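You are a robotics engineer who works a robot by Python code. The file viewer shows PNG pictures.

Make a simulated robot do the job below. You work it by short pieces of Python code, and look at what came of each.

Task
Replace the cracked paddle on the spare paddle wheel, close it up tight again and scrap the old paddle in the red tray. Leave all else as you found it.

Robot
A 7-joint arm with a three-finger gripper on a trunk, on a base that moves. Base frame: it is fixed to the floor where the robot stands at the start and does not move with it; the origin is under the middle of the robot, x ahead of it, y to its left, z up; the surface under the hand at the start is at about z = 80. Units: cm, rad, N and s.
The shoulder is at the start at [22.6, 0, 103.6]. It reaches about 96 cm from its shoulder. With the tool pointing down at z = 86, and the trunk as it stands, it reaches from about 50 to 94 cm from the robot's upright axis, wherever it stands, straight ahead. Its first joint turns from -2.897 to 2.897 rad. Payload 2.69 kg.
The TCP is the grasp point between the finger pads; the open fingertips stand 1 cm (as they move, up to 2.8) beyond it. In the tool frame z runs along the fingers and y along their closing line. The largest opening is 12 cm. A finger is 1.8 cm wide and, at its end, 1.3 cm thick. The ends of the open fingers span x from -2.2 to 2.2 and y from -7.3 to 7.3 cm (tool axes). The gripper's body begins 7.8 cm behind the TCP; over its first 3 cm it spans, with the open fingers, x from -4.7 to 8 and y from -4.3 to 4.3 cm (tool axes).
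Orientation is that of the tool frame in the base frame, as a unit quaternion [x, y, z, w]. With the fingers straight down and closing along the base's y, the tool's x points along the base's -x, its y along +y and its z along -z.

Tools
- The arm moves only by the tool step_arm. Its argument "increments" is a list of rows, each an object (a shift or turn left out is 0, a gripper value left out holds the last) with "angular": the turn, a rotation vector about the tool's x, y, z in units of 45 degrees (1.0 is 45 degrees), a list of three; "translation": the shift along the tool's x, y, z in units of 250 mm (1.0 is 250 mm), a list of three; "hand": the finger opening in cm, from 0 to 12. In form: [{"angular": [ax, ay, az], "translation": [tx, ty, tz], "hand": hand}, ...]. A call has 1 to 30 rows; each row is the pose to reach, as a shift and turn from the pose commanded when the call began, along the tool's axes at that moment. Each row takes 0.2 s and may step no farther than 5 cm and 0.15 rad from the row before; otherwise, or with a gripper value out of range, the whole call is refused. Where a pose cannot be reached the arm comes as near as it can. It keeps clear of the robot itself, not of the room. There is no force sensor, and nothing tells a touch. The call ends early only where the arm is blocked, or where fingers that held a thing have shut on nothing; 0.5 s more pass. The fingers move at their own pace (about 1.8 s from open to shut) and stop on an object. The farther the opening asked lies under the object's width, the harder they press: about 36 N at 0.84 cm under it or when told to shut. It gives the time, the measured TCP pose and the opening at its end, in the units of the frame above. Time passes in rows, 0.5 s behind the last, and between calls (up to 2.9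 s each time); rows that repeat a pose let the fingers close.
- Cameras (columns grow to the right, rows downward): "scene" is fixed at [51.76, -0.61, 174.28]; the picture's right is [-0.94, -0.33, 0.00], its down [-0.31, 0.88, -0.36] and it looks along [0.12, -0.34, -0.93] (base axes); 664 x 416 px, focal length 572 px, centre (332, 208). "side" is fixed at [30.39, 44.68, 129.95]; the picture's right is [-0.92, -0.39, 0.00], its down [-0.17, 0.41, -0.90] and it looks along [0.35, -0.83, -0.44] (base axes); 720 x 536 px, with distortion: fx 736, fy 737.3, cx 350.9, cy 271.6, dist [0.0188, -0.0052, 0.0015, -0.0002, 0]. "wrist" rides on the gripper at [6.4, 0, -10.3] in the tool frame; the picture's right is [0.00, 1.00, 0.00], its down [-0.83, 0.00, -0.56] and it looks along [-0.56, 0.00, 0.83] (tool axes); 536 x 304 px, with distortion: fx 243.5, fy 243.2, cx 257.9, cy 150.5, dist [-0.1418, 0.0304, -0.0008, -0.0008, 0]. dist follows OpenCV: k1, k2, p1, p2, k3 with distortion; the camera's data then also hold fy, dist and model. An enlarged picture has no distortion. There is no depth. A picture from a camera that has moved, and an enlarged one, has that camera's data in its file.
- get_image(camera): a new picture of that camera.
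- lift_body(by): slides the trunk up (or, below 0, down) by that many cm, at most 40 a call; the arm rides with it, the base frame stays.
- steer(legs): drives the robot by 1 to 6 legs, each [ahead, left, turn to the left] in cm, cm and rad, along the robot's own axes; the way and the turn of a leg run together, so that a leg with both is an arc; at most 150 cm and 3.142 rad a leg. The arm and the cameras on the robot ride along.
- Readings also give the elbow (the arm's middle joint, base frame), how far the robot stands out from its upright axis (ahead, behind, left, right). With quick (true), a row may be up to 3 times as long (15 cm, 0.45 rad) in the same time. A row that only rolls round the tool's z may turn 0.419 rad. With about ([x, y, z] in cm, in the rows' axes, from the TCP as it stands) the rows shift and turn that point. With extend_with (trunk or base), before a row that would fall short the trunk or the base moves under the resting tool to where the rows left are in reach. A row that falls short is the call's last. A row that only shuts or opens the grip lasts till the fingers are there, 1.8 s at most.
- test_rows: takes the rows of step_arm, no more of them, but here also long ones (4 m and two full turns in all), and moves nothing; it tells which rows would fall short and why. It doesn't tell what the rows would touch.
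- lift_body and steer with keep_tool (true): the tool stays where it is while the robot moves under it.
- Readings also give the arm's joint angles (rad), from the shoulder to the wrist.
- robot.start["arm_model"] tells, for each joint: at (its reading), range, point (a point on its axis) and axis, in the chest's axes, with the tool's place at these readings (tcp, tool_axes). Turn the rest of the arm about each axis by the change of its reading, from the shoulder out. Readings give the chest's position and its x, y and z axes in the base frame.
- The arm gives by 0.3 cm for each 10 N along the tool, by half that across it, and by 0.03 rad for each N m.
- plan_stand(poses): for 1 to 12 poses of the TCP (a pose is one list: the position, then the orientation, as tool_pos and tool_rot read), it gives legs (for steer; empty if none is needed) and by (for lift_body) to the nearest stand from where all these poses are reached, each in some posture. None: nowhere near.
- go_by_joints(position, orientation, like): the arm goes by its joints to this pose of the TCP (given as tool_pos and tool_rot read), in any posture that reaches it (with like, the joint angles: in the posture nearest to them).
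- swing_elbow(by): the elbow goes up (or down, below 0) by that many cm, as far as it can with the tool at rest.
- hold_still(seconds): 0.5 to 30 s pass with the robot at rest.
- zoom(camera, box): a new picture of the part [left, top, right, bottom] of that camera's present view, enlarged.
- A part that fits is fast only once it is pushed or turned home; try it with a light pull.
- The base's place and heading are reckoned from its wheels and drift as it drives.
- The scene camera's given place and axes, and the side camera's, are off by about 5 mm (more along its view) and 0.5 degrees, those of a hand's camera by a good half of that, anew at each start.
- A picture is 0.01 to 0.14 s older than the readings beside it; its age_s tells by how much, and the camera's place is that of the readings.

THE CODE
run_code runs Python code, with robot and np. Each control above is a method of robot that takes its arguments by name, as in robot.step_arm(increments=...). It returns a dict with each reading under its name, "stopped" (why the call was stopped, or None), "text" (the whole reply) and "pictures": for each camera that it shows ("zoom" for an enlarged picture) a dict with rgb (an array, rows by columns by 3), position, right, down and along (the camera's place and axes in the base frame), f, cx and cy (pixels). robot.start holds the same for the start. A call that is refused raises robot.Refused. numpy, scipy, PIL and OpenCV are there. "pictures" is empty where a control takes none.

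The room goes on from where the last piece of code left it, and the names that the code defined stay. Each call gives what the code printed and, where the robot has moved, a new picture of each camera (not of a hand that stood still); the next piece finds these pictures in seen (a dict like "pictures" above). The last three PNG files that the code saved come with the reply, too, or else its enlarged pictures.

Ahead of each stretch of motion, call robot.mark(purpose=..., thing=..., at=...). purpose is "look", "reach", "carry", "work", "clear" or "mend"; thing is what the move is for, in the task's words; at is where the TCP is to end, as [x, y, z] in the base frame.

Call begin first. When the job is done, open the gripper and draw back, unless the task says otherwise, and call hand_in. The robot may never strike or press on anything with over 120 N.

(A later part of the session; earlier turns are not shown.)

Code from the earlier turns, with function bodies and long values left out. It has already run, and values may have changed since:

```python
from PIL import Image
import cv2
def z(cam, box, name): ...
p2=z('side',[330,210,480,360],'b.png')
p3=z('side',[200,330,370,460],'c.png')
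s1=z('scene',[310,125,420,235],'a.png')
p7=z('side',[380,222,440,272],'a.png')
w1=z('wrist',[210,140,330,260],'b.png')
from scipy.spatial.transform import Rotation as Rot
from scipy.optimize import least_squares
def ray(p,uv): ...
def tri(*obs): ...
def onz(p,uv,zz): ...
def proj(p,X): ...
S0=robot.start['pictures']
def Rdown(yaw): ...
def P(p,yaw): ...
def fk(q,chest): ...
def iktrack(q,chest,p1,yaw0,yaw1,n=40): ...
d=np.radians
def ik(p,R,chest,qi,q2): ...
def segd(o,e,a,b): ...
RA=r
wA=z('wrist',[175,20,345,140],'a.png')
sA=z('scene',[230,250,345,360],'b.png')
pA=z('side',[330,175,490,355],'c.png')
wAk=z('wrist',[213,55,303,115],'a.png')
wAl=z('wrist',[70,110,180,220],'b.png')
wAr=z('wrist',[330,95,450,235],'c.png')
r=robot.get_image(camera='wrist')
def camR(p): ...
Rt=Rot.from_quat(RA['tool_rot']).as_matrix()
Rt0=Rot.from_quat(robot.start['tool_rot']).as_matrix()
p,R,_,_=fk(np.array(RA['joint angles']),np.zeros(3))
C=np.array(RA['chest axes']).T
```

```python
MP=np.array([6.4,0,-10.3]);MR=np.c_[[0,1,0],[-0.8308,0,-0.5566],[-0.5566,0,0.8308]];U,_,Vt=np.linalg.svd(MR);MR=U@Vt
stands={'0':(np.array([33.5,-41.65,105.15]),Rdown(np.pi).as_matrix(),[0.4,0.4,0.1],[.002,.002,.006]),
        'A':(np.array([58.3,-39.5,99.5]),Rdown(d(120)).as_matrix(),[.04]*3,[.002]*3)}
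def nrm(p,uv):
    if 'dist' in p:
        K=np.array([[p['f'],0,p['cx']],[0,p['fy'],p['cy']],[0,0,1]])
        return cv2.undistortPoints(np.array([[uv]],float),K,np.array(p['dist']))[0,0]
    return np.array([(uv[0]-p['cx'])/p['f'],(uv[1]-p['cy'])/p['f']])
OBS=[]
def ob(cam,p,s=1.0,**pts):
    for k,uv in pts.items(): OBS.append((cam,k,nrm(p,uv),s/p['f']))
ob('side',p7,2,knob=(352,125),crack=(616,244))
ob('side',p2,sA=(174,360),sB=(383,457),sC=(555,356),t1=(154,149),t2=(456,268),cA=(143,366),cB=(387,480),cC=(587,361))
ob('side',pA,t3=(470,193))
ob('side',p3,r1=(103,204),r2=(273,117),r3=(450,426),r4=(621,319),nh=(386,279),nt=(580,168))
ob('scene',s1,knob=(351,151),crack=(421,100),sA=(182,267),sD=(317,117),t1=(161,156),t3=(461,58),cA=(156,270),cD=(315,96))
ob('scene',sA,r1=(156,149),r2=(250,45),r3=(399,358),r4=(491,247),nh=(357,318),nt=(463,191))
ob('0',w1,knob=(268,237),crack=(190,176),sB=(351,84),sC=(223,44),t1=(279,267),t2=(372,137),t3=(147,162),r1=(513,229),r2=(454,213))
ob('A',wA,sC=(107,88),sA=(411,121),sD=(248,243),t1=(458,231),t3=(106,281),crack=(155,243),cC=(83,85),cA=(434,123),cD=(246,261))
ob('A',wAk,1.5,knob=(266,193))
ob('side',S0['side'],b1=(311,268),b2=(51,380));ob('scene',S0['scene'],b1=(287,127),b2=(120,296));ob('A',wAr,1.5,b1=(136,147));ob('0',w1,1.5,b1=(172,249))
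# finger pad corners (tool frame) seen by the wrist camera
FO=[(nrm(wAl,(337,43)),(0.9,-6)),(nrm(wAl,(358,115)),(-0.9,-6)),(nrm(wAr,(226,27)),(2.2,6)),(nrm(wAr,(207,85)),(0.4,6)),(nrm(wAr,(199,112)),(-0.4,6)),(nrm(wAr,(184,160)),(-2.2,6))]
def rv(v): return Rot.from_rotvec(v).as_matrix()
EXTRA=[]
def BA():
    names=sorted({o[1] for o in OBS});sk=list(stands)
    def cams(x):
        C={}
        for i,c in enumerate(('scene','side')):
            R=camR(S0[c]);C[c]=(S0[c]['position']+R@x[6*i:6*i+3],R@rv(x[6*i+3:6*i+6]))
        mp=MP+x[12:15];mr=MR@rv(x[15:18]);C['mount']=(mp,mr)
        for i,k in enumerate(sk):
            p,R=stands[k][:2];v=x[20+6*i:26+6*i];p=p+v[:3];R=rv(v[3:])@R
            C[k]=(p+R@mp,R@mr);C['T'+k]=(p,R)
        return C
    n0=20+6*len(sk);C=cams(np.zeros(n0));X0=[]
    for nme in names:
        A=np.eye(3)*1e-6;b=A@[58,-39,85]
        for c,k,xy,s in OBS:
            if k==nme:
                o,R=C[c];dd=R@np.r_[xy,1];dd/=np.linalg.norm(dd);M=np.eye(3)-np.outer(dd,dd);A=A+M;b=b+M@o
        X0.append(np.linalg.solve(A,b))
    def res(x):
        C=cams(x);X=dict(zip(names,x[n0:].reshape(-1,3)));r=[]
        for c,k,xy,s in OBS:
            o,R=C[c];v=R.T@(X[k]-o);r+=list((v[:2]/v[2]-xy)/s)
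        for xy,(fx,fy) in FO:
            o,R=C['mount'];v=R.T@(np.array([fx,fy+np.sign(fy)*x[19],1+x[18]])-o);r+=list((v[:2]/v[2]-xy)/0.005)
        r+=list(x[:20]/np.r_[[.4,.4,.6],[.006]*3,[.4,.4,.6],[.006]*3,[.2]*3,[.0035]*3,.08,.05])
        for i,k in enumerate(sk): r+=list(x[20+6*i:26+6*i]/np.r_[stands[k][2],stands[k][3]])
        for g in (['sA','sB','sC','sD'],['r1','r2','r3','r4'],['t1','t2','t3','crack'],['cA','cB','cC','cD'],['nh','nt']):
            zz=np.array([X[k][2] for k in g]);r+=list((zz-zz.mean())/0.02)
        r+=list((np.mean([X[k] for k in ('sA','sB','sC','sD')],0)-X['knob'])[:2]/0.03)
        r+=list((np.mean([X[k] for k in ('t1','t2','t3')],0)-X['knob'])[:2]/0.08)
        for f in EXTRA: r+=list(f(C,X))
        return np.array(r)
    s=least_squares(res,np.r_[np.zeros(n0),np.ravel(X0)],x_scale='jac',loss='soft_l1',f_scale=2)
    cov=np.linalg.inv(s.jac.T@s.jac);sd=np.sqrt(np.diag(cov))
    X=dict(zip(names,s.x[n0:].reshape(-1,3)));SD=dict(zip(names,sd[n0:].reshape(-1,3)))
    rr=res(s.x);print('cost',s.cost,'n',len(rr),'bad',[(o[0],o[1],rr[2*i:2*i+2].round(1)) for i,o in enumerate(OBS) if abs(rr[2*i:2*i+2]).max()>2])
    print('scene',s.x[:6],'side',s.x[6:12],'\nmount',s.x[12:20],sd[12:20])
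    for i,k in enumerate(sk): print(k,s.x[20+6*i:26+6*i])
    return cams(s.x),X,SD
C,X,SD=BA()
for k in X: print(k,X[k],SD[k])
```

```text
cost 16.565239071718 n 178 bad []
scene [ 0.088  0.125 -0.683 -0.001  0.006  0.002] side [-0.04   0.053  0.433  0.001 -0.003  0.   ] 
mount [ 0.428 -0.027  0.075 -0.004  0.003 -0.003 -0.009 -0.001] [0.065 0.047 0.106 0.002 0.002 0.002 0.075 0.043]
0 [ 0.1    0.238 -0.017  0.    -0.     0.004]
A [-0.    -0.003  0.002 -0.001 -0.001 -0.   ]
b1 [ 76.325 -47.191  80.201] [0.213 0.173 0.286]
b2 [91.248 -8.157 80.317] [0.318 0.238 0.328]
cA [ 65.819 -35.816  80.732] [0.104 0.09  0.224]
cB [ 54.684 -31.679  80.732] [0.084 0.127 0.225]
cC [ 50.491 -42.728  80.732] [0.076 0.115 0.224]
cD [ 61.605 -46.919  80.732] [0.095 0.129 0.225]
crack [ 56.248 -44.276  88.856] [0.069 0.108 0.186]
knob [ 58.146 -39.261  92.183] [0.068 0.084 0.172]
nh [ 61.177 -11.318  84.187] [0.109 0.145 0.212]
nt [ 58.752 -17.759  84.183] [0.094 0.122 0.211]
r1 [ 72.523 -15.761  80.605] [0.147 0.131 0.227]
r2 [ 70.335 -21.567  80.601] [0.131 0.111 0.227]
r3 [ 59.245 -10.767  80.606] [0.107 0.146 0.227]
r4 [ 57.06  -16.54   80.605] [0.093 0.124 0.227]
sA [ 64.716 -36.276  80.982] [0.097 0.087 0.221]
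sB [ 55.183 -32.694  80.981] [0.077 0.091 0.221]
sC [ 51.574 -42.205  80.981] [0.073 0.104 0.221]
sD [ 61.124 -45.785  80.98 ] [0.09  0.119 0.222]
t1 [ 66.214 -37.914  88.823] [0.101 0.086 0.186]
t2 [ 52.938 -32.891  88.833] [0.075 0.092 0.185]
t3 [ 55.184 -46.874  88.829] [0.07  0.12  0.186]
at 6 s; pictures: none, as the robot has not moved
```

```python
CP=np.array([58.3,-39.5,99.5]);CY=d(120);CH=12.0;CT=np.zeros(3)
def Rcmd(yaw,tilt): return Rot.from_rotvec(tilt)*Rdown(yaw)
def mkrows(poses):
    R0=Rcmd(CY,CT);rows=[]
    for p,y,h,*t in poses:
        t=t[0] if t else CT
        a=(R0.inv()*Rcmd(y,t)).as_rotvec()
        if np.allclose(t,CT): a=np.array([0,0,-(y-CY)])
        row={'translation':[float(v) for v in R0.inv().apply(np.array(p)-CP)/25],'angular':[float(v) for v in a/(np.pi/4)]}
        if h is not None: row['hand']=float(h)
        rows.append(row)
    return rows
def send(poses,**kw):
    global CP,CY,CH,CT,LAST
    r=robot.step_arm(increments=mkrows(poses),**kw);LAST=r
    CP=np.array(poses[-1][0],float);CY=poses[-1][1]
    if len(poses[-1])>3: CT=np.array(poses[-1][3],float)
    for q in poses:
        if q[2] is not None: CH=q[2]
    e=(Rot.from_quat(r['tool_rot'])*Rcmd(CY,CT).inv()).as_rotvec()
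    pf=fk(np.array(r['joint angles']),np.zeros(3))[0];pf=rv([0,0,.0063])@pf+np.array([12.63,-28.95,103.48])
    print('t',r['t'],'stopped',r['stopped'],'| cmd',CP,round(np.degrees(CY),1),'| read-cmd',np.array(r['tool_pos'])-CP,'fk-cmd',pf-CP,'rot err',e,'| w',r['gripper_width'],'\n   q',r['joint angles'],'elbow',r['elbow'],'trunk',r['trunk travel left (down, up)'])
    if r['stopped']: print(r['text'])
    return r
def ease(n):
    s=np.arange(1,n+1)/n;return 0.5-0.5*np.cos(np.pi*s)
def line(p,yaw=None,hand=None,n=8,frm=None):
    p0,y0=(CP,CY) if frm is None else frm
    p0=np.array(p0,float);yaw=y0 if yaw is None else yaw
    return [(p0+(np.array(p)-p0)*s,y0+(yaw-y0)*s,hand) for s in ease(n)]
robot.mark(purpose='reach',thing='knob of the spare paddle wheel',at=[58.15,-39.28,93.65])
r=send(line([58.15,-39.28,93.65],hand=4.6,n=8))
wB=z('wrist',[178,80,338,200],'a.png')
pB=z('side',[360,190,460,280],'b.png')
```

```text
t 7.7 stopped None | cmd [ 58.15 -39.28  93.65] 120.0 | read-cmd [0.01 0.05 0.  ] fk-cmd [ 0.035  0.066 -0.175] rot err [-0.001 -0.002 -0.004] | w 4.56 
   q [-0.852, 1.805, 1.293, 2.185, 1.22, 1.655, 2.817] elbow [47.77, -4.7, 112.49] trunk [-61.3, 0.0]
at 8 s; pictures: scene, wrist, side, a.png, b.png
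```

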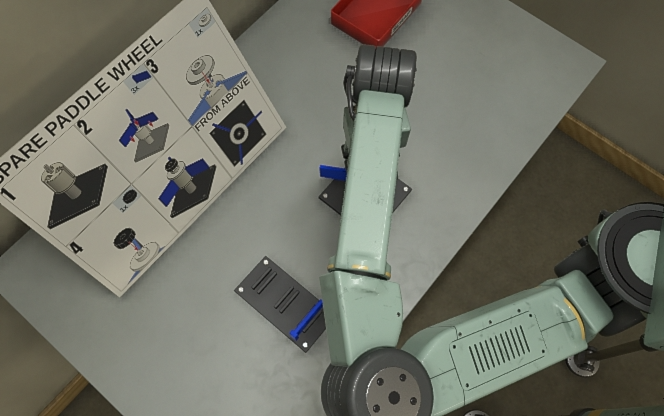

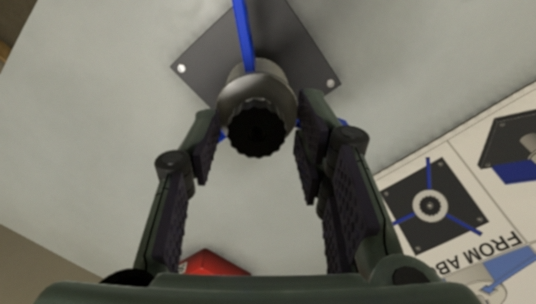

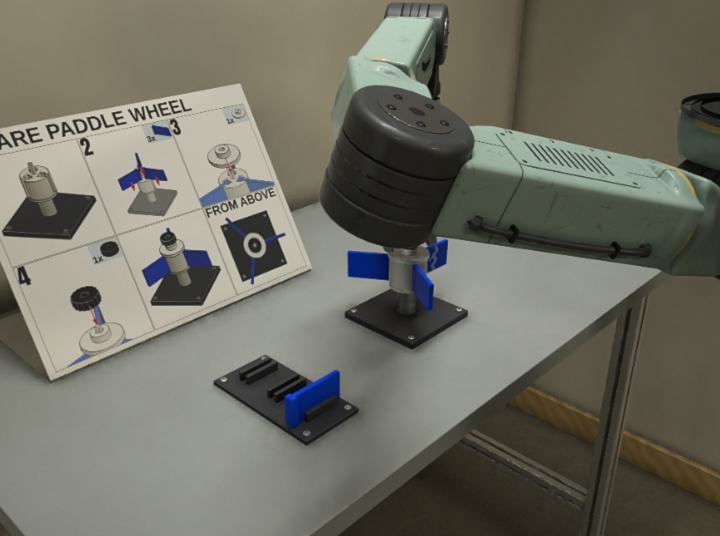

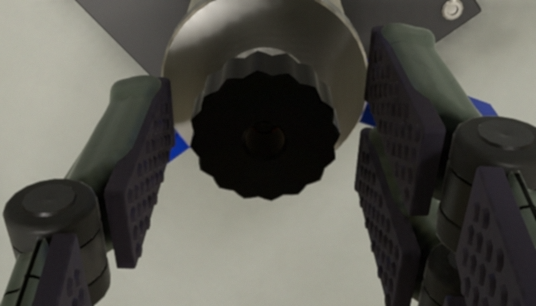

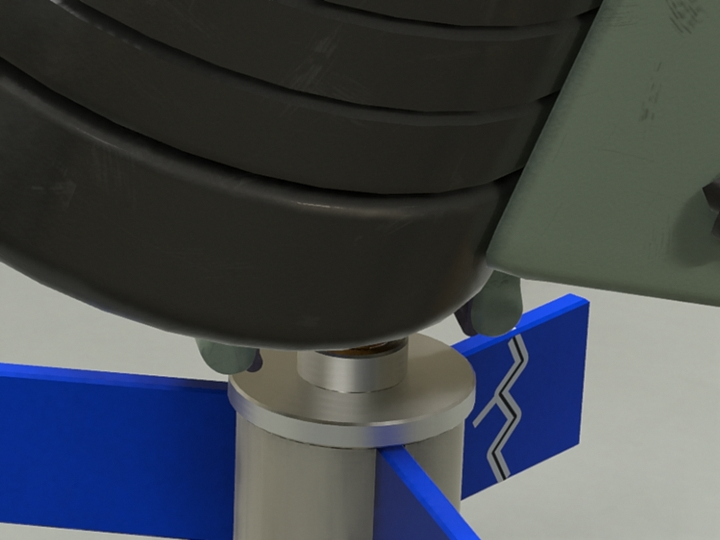

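```python
def show(p,name,gamma=0.6,sc=2,marks=None,crop=None):
    im=(255*(p['rgb']/255.)**gamma).astype(np.uint8)
    im=cv2.resize(im,None,fx=sc,fy=sc,interpolation=cv2.INTER_CUBIC)
    for pl,col in (marks or []):
        for u in np.atleast_2d(pl):
            cv2.circle(im,(int(round(((u[0]+.5)*sc-.5)*16)),int(round(((u[1]+.5)*sc-.5)*16))),20,col,-1,cv2.LINE_AA,4)
    Image.fromarray(im).save(name)
def pj(p,cam,Xs):
    o,R=cam;v=(np.atleast_2d(Xs)-o)@R
    return np.c_[p['cx']+p['f']*v[:,0]/v[:,2],p['cy']+p['f']*v[:,1]/v[:,2]]
def wcam(pos=None,yaw=None):
    pos=CP if pos is None else np.array(pos);R=Rcmd(CY if yaw is None else yaw,CT).as_matrix();mp,mr=C['mount'];return pos+R@mp,R@mr
def circ(c,r,n=40):
    a=np.linspace(0,2*np.pi,n,endpoint=False);return np.array(c)+r*np.c_[np.cos(a),np.sin(a),0*a]
def hit(p,cam,uv,zz):
    o,R=cam;dd=R@np.r_[nrm(p,uv),1];return o+dd*(zz-o[2])/dd[2]
K=X['knob']
ft=np.array([[x,y,2.75] for x,y in [(.9,-2.29),(-.9,-2.29),(2.2,2.29),(.4,2.29),(-.4,2.29),(-2.2,2.29)]])
show(wB,'a.png',marks=[(pj(wB,wcam(),circ(K,1.7)),(255,0,0)),(pj(wB,wcam(),K),(255,0,0)),(pj(wB,wcam(),circ(K-[0,0,2.7],2.7)),(0,255,0)),(pj(wB,C['mount'],ft),(255,255,0))])
wB2=z('wrist',[160,20,356,132],'b.png')
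show(wB2,'b.png',marks=[(pj(wB2,wcam(),[X[k] for k in ('sA','sC','cA','cC')]),(255,0,0))])
show(pB,'c.png',sc=1.5,marks=[(pj(pB,C['side'],CP+Rdown(CY).apply(ft)),(255,255,0)),(pj(pB,C['side'],circ(K-[0,0,2.7],2.7)),(0,255,0))])
```

```text
at 8 s; pictures: a.png, b.png, c.png
```

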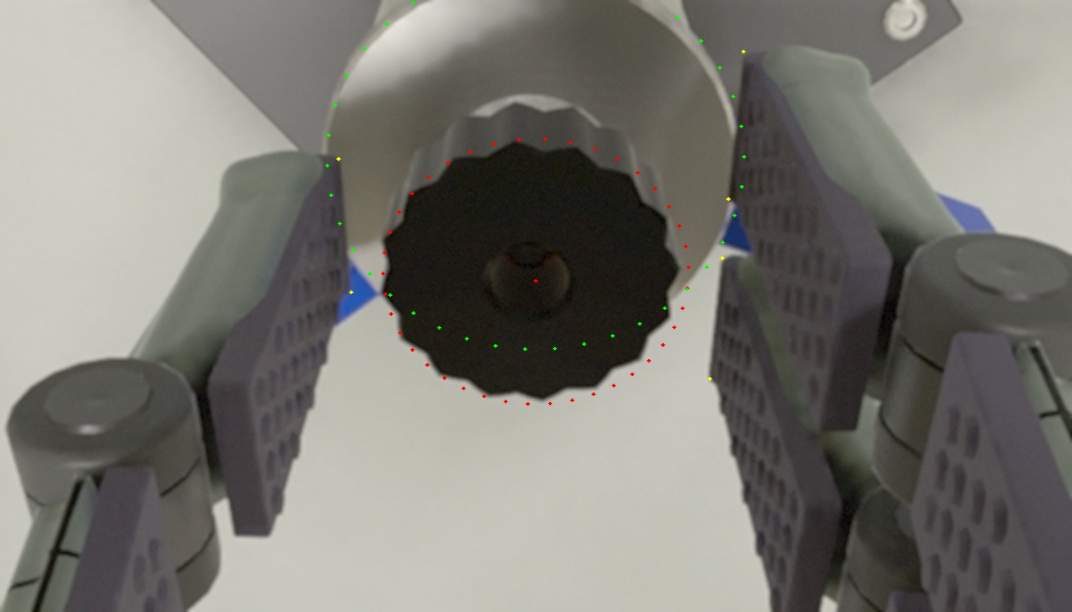

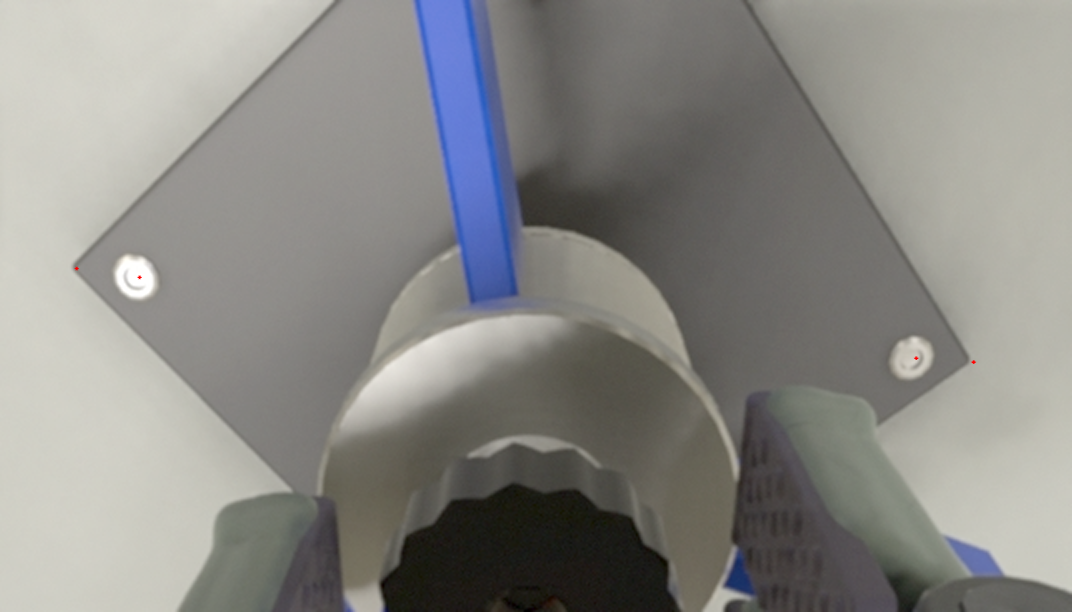

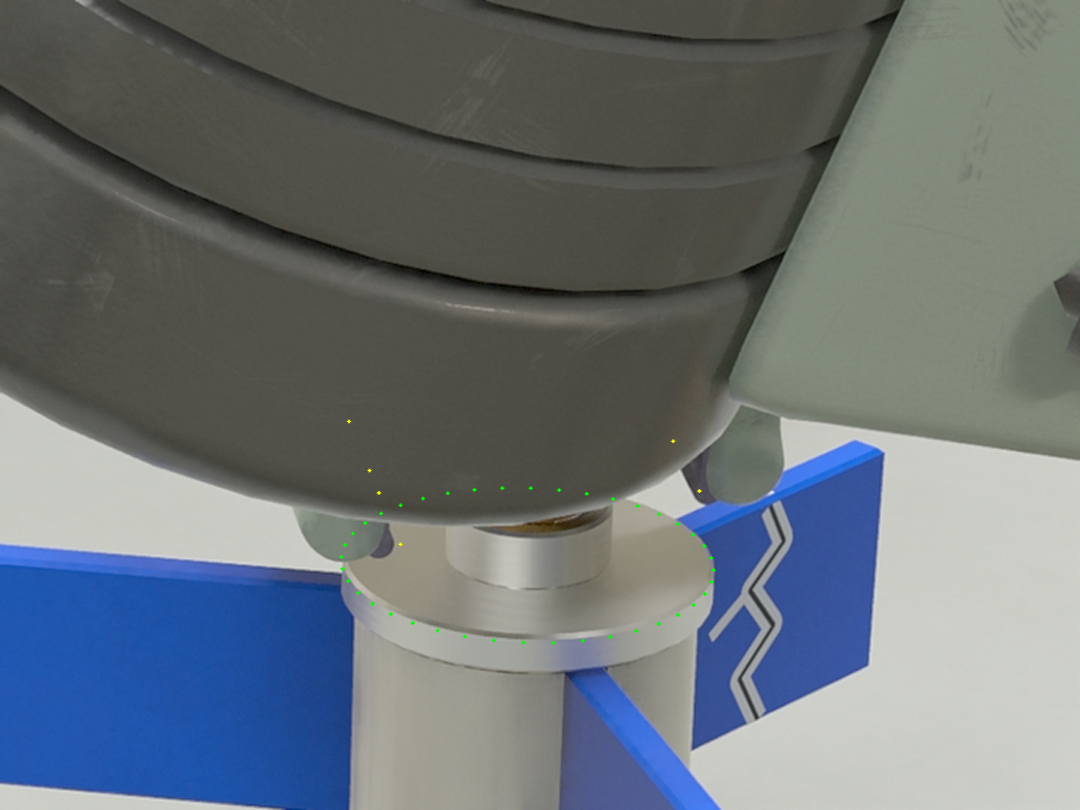

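```python
stands['B']=(CP.copy(),Rdown(CY).as_matrix(),[.04]*3,[.002]*3)
ob('B',wB,1.2,knob=(264,140));ob('B',wB2,sC=(68,138),sA=(455.5,178.5),cC=(36,133),cA=(485,180.5))
robot.mark(purpose='look',thing='knob of the spare paddle wheel',at=list(map(float,CP)))
r=robot.swing_elbow(by=8);print(r['text'])
pB2=z('side',[360,190,460,280],'b.png')
wB3=z('wrist',[160,50,356,170],'a.png')
show(wB3,'a.png',marks=[(pj(wB3,wcam(),[X[k] for k in ('sA','sC','cA','cC','knob')]),(255,0,0))])
```

```text
t: 8.6
tool_pos: [58.14, -39.26, 93.67]
tool_rot: [0.502, 0.865, 0.0, 0.0]
gripper_width: 4.56
joint angles: [-0.904, 2.028, 1.393, 2.183, 1.098, 1.445, 2.908]
elbow: [45.02, -5.86, 120.18]
trunk travel left (down, up): [-61.3, 0.0]
robot x, y, heading: [0.11, -28.68, 0.008]
stands out: [63.0, 30.6, 30.6, 30.6]
chest position: [12.56, -28.9, 103.66]
chest axes: [[1.0, 0.0063, 0.0003], [-0.0063, 1.0, 0.0002], [-0.0003, -0.0002, 1.0]]
at 9 s; pictures: scene, wrist, side, b.png, a.png
```

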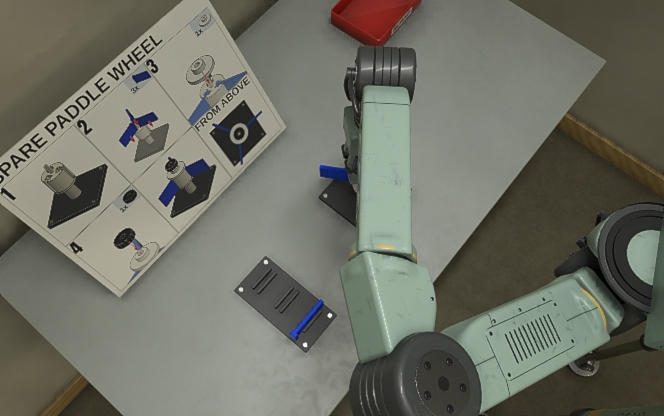

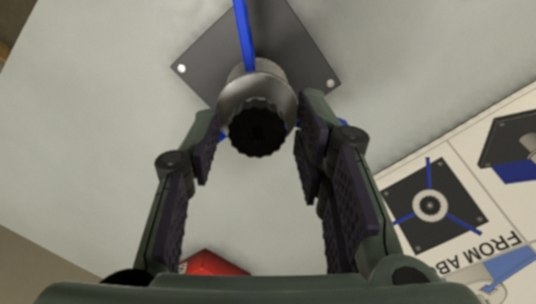

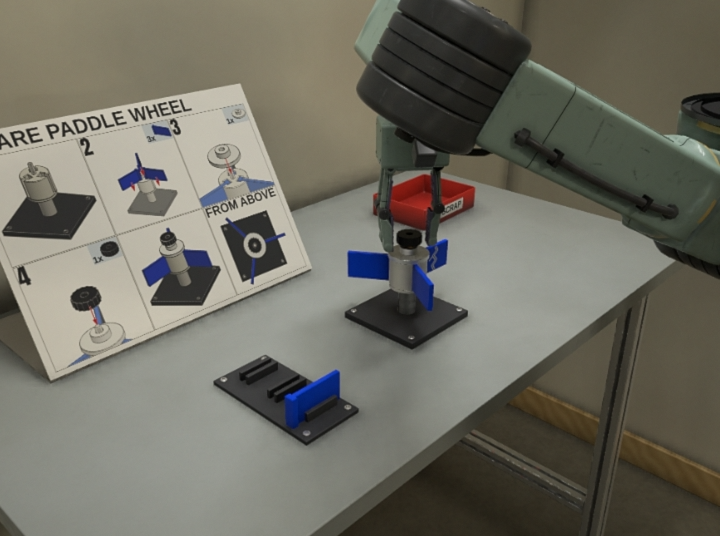

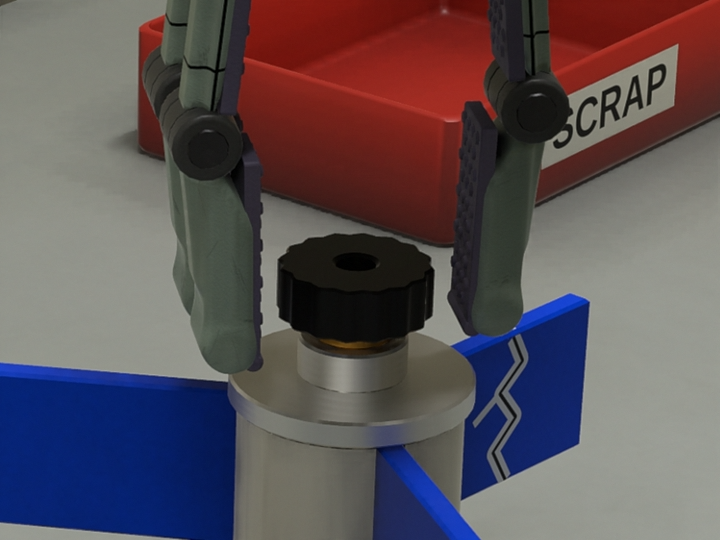

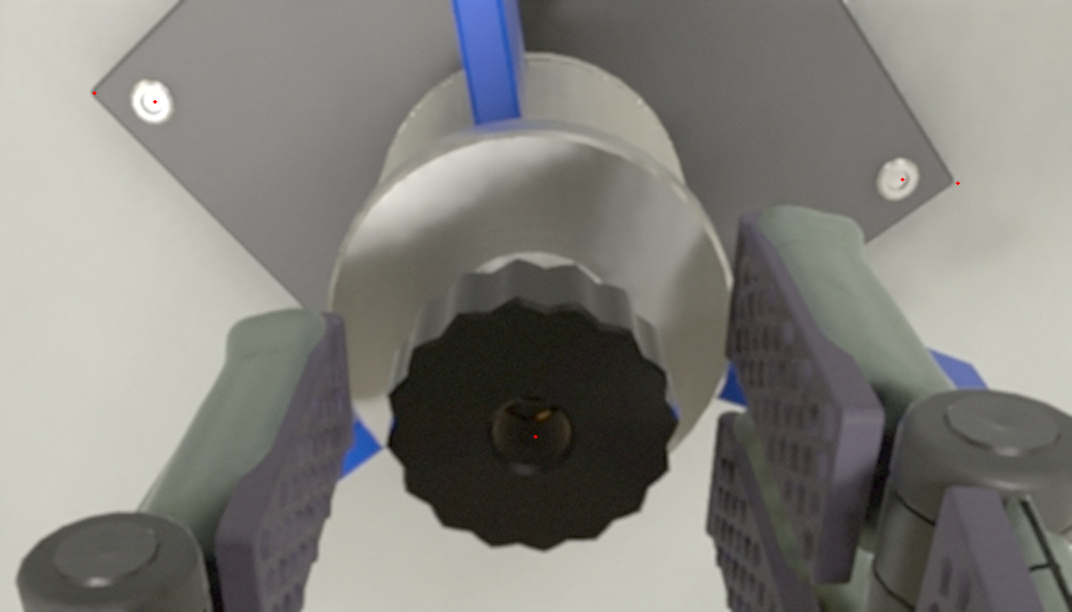

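```python
AXc=np.array([58.11,-39.30])
robot.mark(purpose='work',thing='knob of the spare paddle wheel (unscrew)',at=[58.11,-39.30,93.85])
p0=np.r_[AXc,93.7]
send([(p0,CY,4.0),(p0,CY,0.0)])
pG0=z('side',[370,205,450,275],'a.png');wG0=robot.zoom(camera='wrist',box=[208,100,308,160])['pictures']['zoom']
r=send(line(p0+[0,0,0.06],yaw=d(290),n=13))
pG1=z('side',[370,205,450,275],'b.png');wG1=robot.zoom(camera='wrist',box=[208,100,308,160])['pictures']['zoom']
def stack(ps,name,gamma=0.6,axis=0):
    Image.fromarray((255*(np.concatenate([p['rgb'] for p in ps],axis)/255.)**gamma).astype(np.uint8)).save(name)
stack([wG0,wG1],'c.png',axis=1)
```

```text
t 9.9 stopped None | cmd [ 58.11 -39.3   93.7 ] 120.0 | read-cmd [-0.01  0.06  0.02] fk-cmd [ 0.057 -0.092 -0.243] rot err [-0.003 -0.001 -0.004] | w 3.34 
   q [-0.899, 2.007, 1.386, 2.183, 1.108, 1.461, 2.901] elbow [45.47, -5.61, 119.49] trunk [-61.3, 0.0]
t 12.9 stopped None | cmd [ 58.11 -39.3   93.76] 290.0 | read-cmd [-0.11  0.12 -0.08] fk-cmd [-0.035  0.163 -0.263] rot err [ 0.006 -0.002  0.006] | w 3.34 
   q [-0.878, 1.904, 1.337, 2.187, 1.168, 1.566, -0.126] elbow [46.54, -4.86, 116.24] trunk [-61.3, 0.0]
at 13 s; pictures: scene, wrist, side, a.png, b.png, c.png
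```

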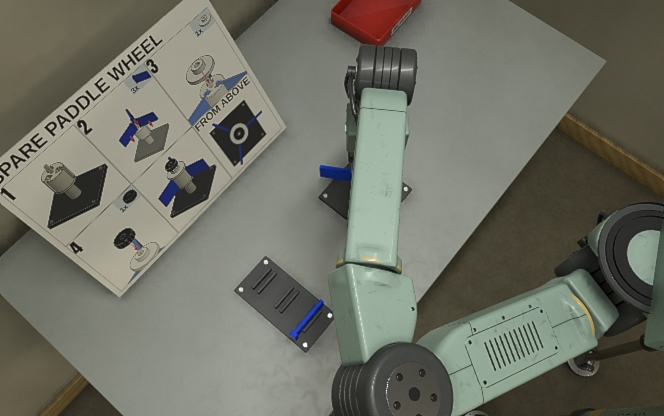

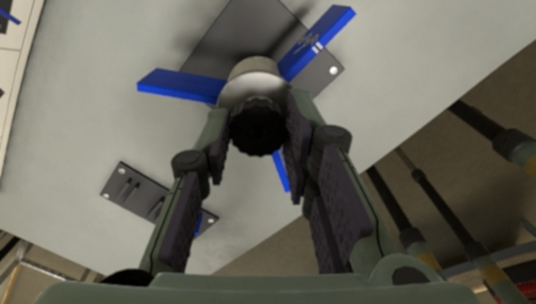

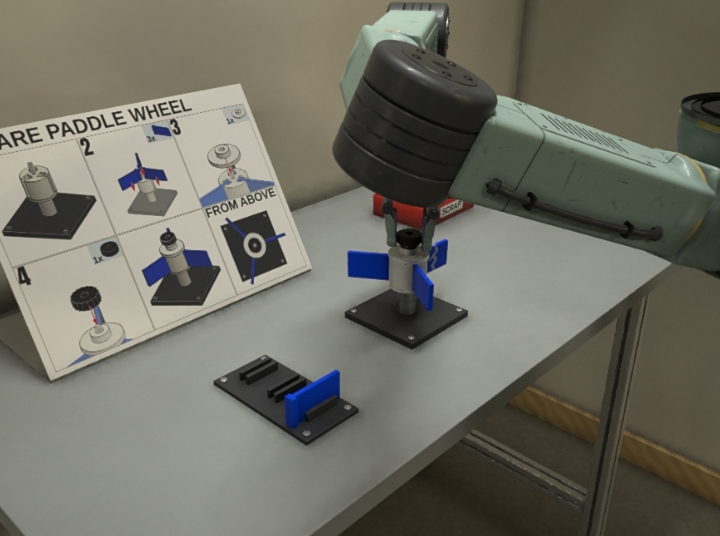

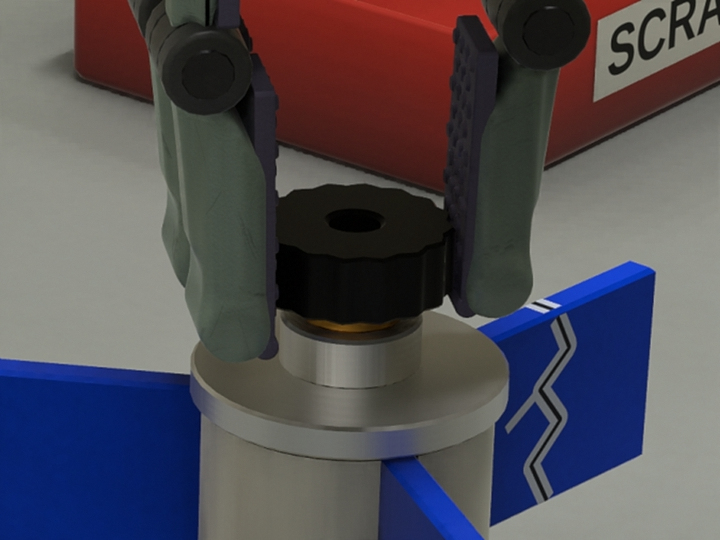

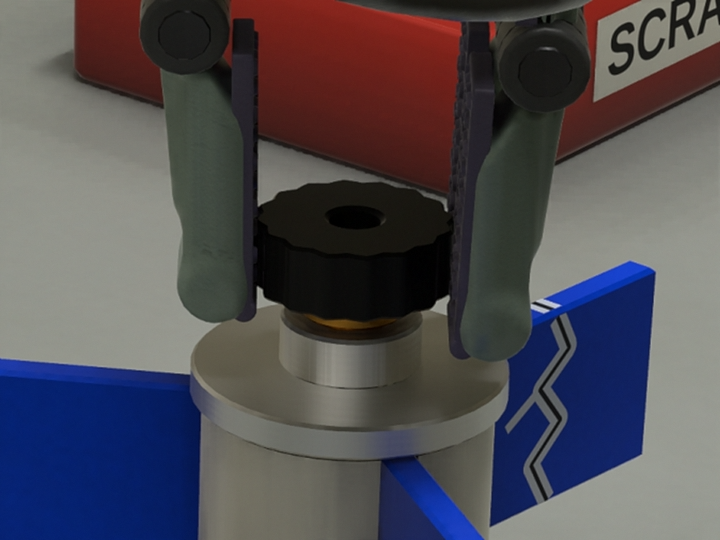

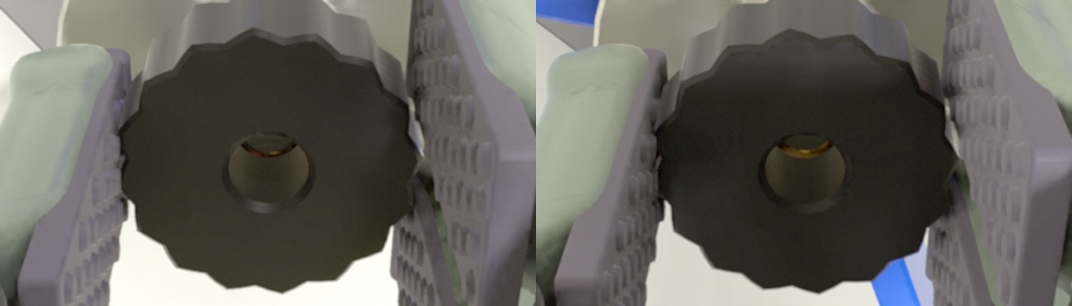

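```python
r=send(line(np.r_[AXc,93.85],yaw=d(450),n=12))
def zz(cam,box): return robot.zoom(camera=cam,box=box)['pictures']['zoom']
pG2=z('side',[370,205,450,275],'b.png');wG2=zz('wrist',[208,100,308,160])
stack([wG1,wG2],'c.png',axis=1)
wC=zz('wrist',[150,10,366,140]);show(wC,'a.png',marks=[(pj(wC,wcam(),[X[k] for k in ('sA','sB','sC','cA','cB','cC','knob')]),(255,0,0))])
def toolx(p,uv,x):
    o,R=C['mount'];dd=R@np.r_[nrm(p,uv),1];return o+dd*(x-o[0])/dd[0]
print('top',toolx(wG0,(269,171),0),'w chamfer',toolx(wG0,(315,171),0),toolx(wG0,(309,171),0))
for rr in (.3,.35,.4): print(rr,toolx(wG0,(269,150),-rr),toolx(wG0,(269,157),-rr-.05))
```

```text
t 15.5 stopped None | cmd [ 58.11 -39.3   93.85] 450.0 | read-cmd [-0.02 -0.03 -0.14] fk-cmd [ 0.038  0.005 -0.167] rot err [-0.004  0.001  0.003] | w 3.34 
   q [-0.892, 1.96, 1.358, 2.183, 1.133, 1.51, -2.889] elbow [46.06, -5.31, 117.81] trunk [-61.3, 0.0]
top [0.    0.023 1.616] w chamfer [0.    0.534 1.619] [0.    0.467 1.619]
0.3 [-0.3    0.026  2.637] [-0.35   0.026  2.556]
0.35 [-0.35   0.027  2.727] [-0.4    0.027  2.645]
0.4 [-0.4    0.027  2.817] [-0.45   0.027  2.734]
at 16 s; pictures: scene, wrist, side, b.png, c.png, a.png
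```

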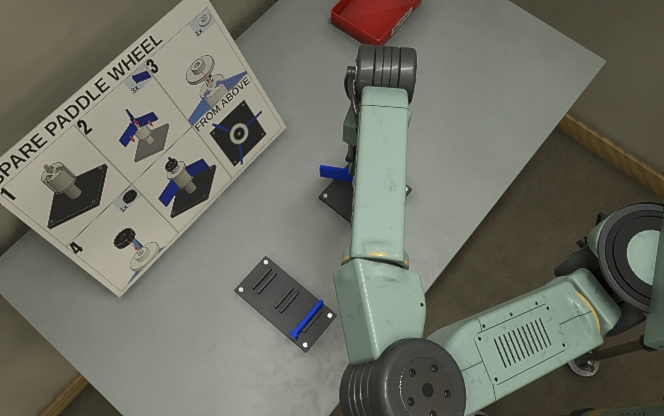

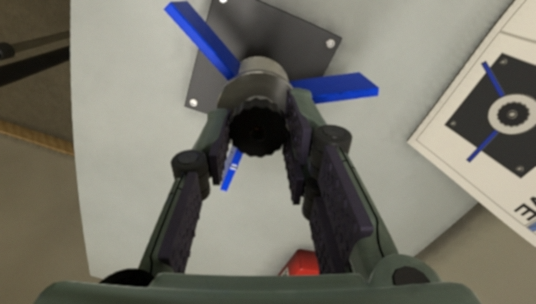

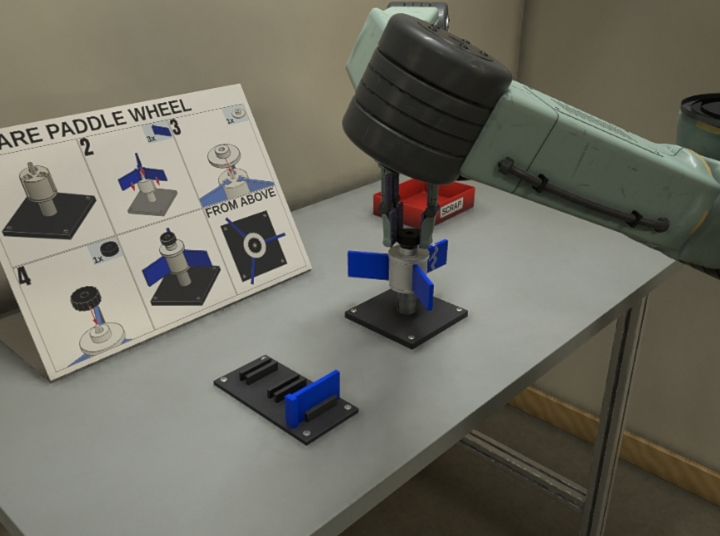

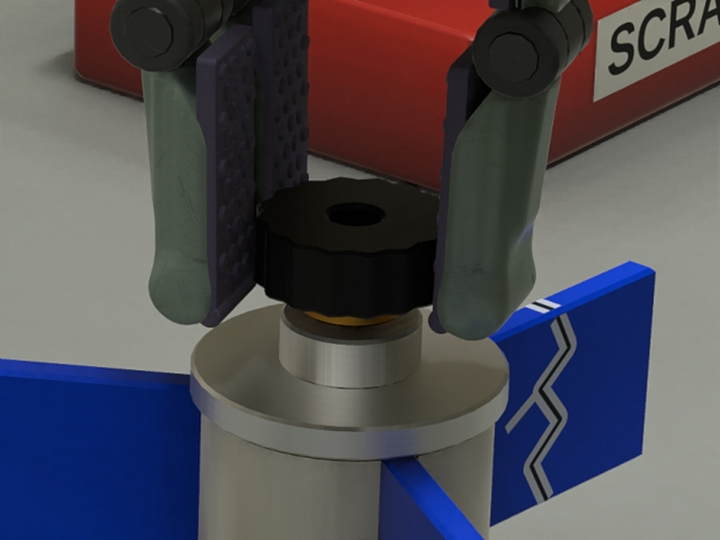

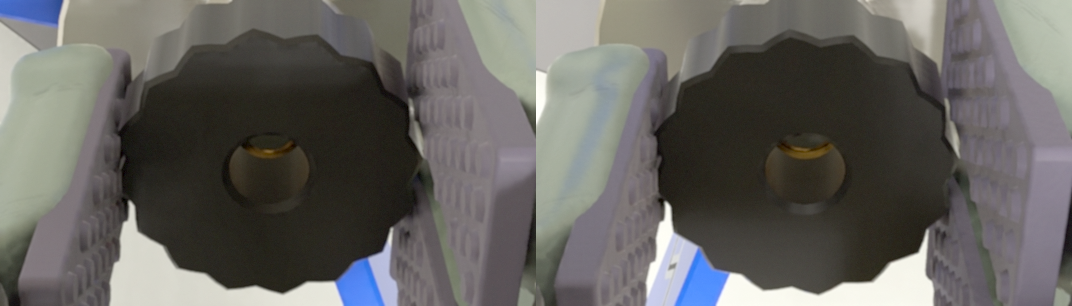

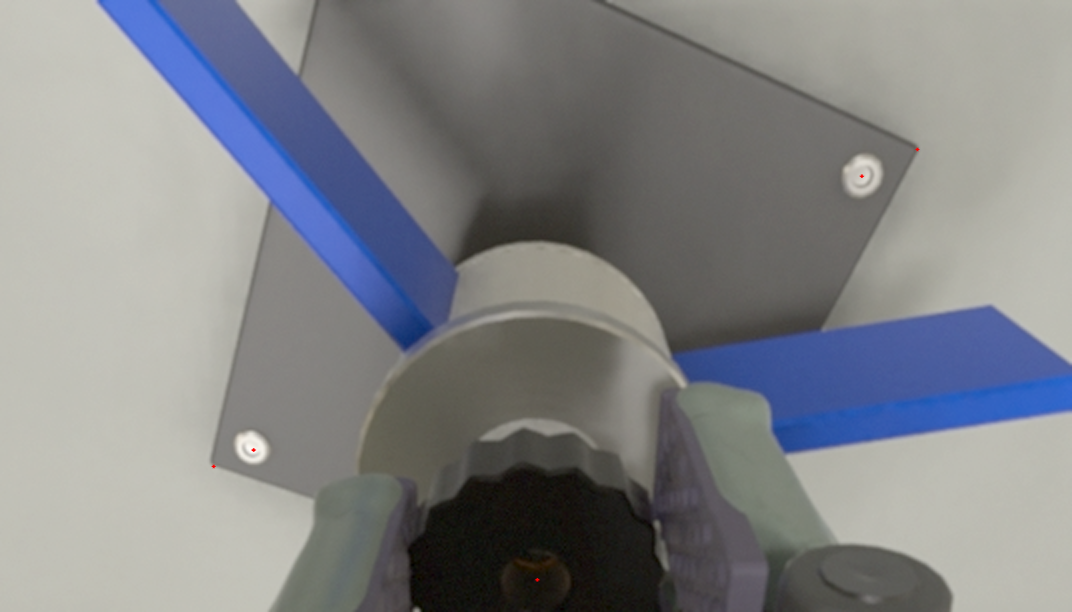

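```python
stands['C']=(CP.copy(),Rdown(CY).as_matrix(),[.06]*3,[.003]*3)
ob('C',wC,sC=(126,223.5),sA=(431,87.5),cC=(105,232),cA=(459,74))
def trap(total,vmax=0.39):
    n=int(np.ceil(abs(total)/vmax))+2
    v=np.ones(n);v[0]=v[-1]=0.3;v[1]=v[-2]=0.7
    return np.cumsum(v)/v.sum()
def turn(p0,y0,p1,y1,hand=None,vmax=0.39):
    return [(np.array(p0)+(np.array(p1)-p0)*s,y0+(y1-y0)*s,hand) for s in trap(y1-y0,vmax)]
def A(zv): return np.r_[AXc,zv]
zk=93.7+0.115
send([(CP,CY,4.4)]+turn(CP,CY,A(zk),d(120))+[(A(zk),d(120),4.4),(A(zk),d(120),0.0)])
rows=turn(CP,CY,A(zk+0.115),d(450))
rows=[(p+[0,0,0.22*max(0,(i-(len(rows)-5))/4)],y,h) for i,(p,y,h) in enumerate(rows)]
send(rows)
pG3=z('side',[370,205,450,275],'b.png');wG3=zz('wrist',[208,100,308,160])
stack([wG2,wG3],'c.png',axis=1)
```

```text
t 20.9 stopped None | cmd [ 58.11  -39.3    93.815] 120.0 | read-cmd [ 0.09   0.15  -0.045] fk-cmd [-0.016  0.019 -0.126] rot err [-0.007  0.004 -0.   ] | w 3.31 
   q [-0.829, 1.728, 1.25, 2.183, 1.25, 1.731, 2.791] elbow [48.84, -5.09, 110.57] trunk [-61.3, 0.0]
t 24.7 stopped None | cmd [ 58.11 -39.3   94.15] 450.0 | read-cmd [-0.04  0.1  -0.17] fk-cmd [-0.05   0.005 -0.392] rot err [-0.001  0.001  0.006] | w 3.31 
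   q [-0.897, 1.988, 1.368, 2.183, 1.115, 1.489, -2.878] elbow [45.69, -5.17, 118.83] trunk [-61.3, 0.0]
at 25 s; pictures: scene, wrist, side, b.png, c.png
```

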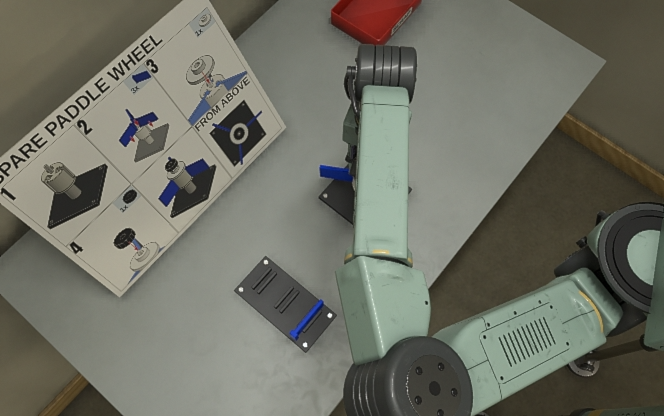

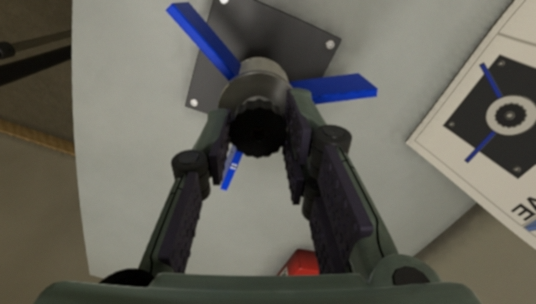

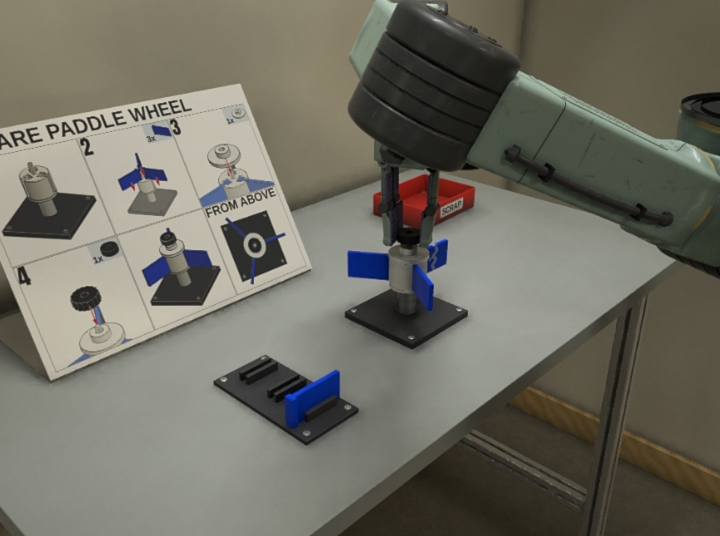

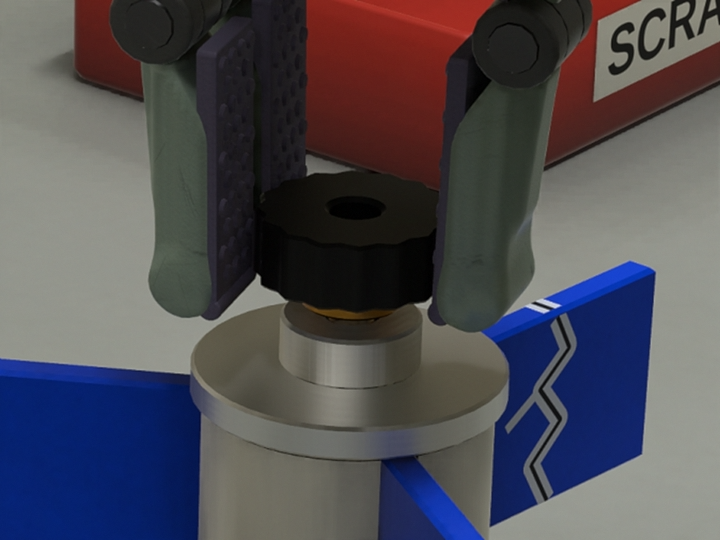

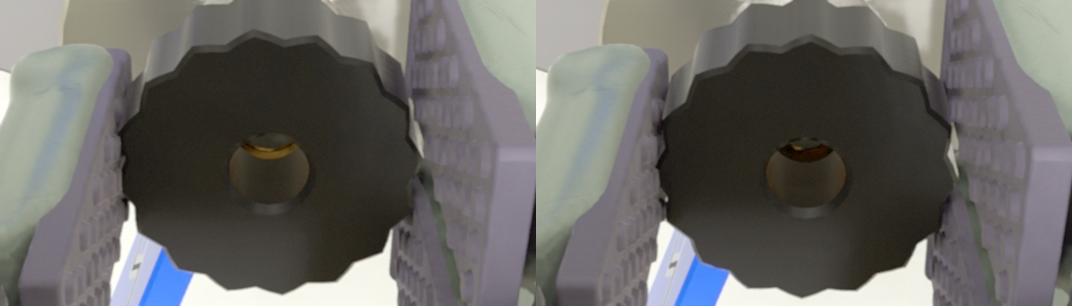

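```python
def unstroke():
    global zk
    zk+=0.115
    send([(A(zk+0.05),CY,4.4),(A(zk),CY,4.4)]+turn(A(zk),CY,A(zk),d(120))+[(A(zk),d(120),0.0)])
    rows=turn(CP,CY,A(zk+0.115),d(450))
    rows=[(p+[0,0,0.22*max(0,(i-(len(rows)-5))/4)],y,h) for i,(p,y,h) in enumerate(rows)]
    send(rows)
unstroke()
pG4=z('side',[370,205,450,275],'b.png');wG4=zz('wrist',[208,100,308,160])
stack([wG3,wG4],'c.png',axis=1)
```

```text
t 29.7 stopped None | cmd [ 58.11 -39.3   93.93] 120.0 | read-cmd [ 0.05 -0.04  0.14] fk-cmd [ 0.027 -0.068 -0.053] rot err [-0.003  0.002 -0.004] | w 3.3 
   q [-0.808, 1.684, 1.223, 2.18, 1.272, 1.782, 2.773] elbow [49.43, -5.45, 108.75] trunk [-61.3, 0.0]
t 33.5 stopped None | cmd [ 58.11  -39.3    94.265] 450.0 | read-cmd [-0.03  -0.04  -0.125] fk-cmd [ 0.019 -0.053 -0.352] rot err [-0.006  0.003  0.003] | w 3.3 
   q [-0.887, 1.937, 1.342, 2.18, 1.14, 1.534, -2.896] elbow [46.38, -5.17, 117.16] trunk [-61.3, 0.0]
at 33 s; pictures: scene, wrist, side, b.png, c.png
```

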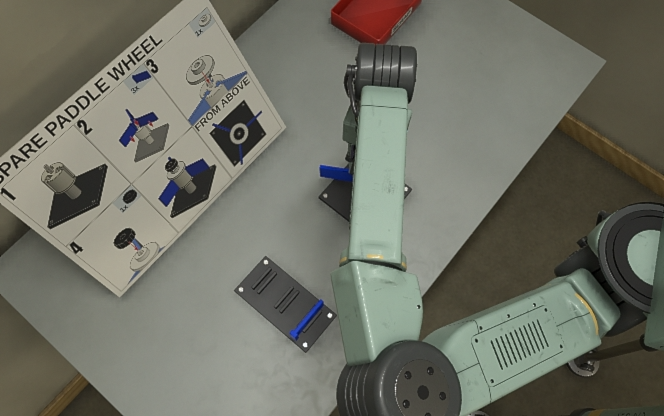

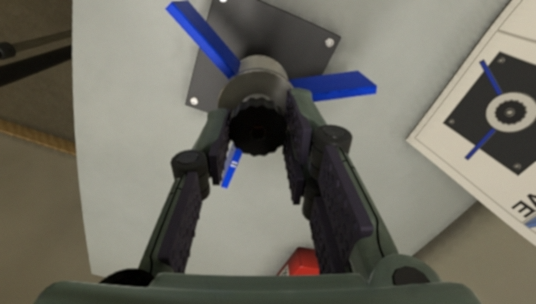

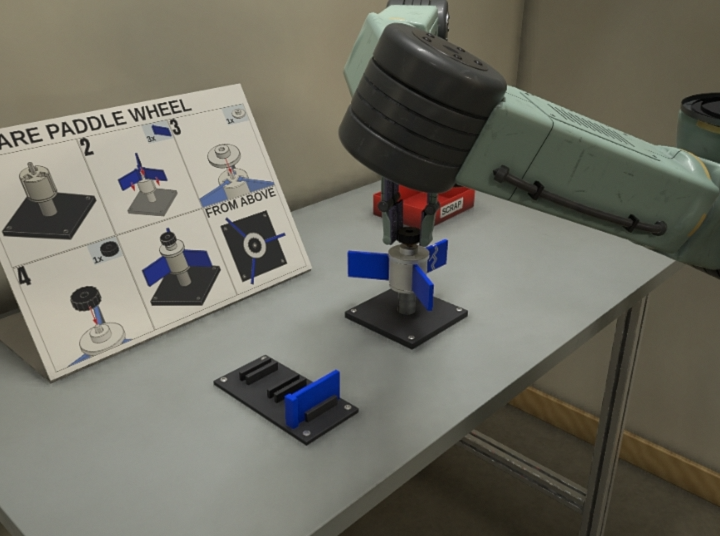

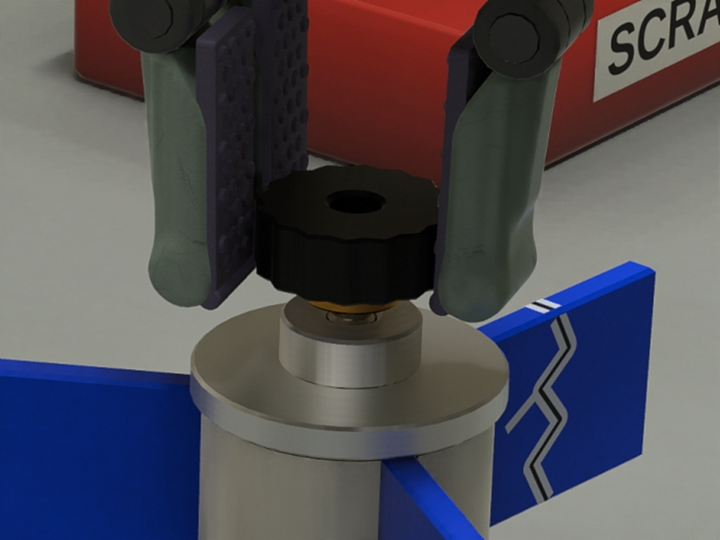

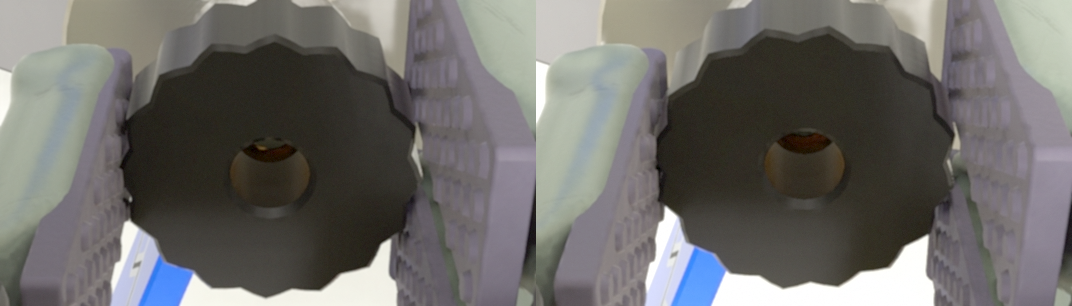

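```python
unstroke()
pG5=z('side',[370,205,450,275],'b.png');wG5=zz('wrist',[208,100,308,160])
stack([wG4,wG5],'c.png',axis=1)
```

```text
t 38.5 stopped None | cmd [ 58.11  -39.3    94.045] 120.0 | read-cmd [ 0.02  -0.02  -0.055] fk-cmd [ 0.031  0.016 -0.143] rot err [ 0.002  0.003 -0.004] | w 3.26 
   q [-0.812, 1.698, 1.23, 2.178, 1.264, 1.773, 2.779] elbow [49.44, -5.23, 109.17] trunk [-61.3, 0.0]
t 42.3 stopped None | cmd [ 58.11 -39.3   94.38] 450.0 | read-cmd [-0.07  0.09 -0.22] fk-cmd [-0.06   0.005 -0.365] rot err [-0.001  0.001  0.003] | w 3.26 
   q [-0.89, 1.96, 1.349, 2.18, 1.127, 1.522, -2.89] elbow [45.86, -4.97, 117.97] trunk [-61.3, 0.0]
at 42 s; pictures: scene, wrist, side, b.png, c.png
```

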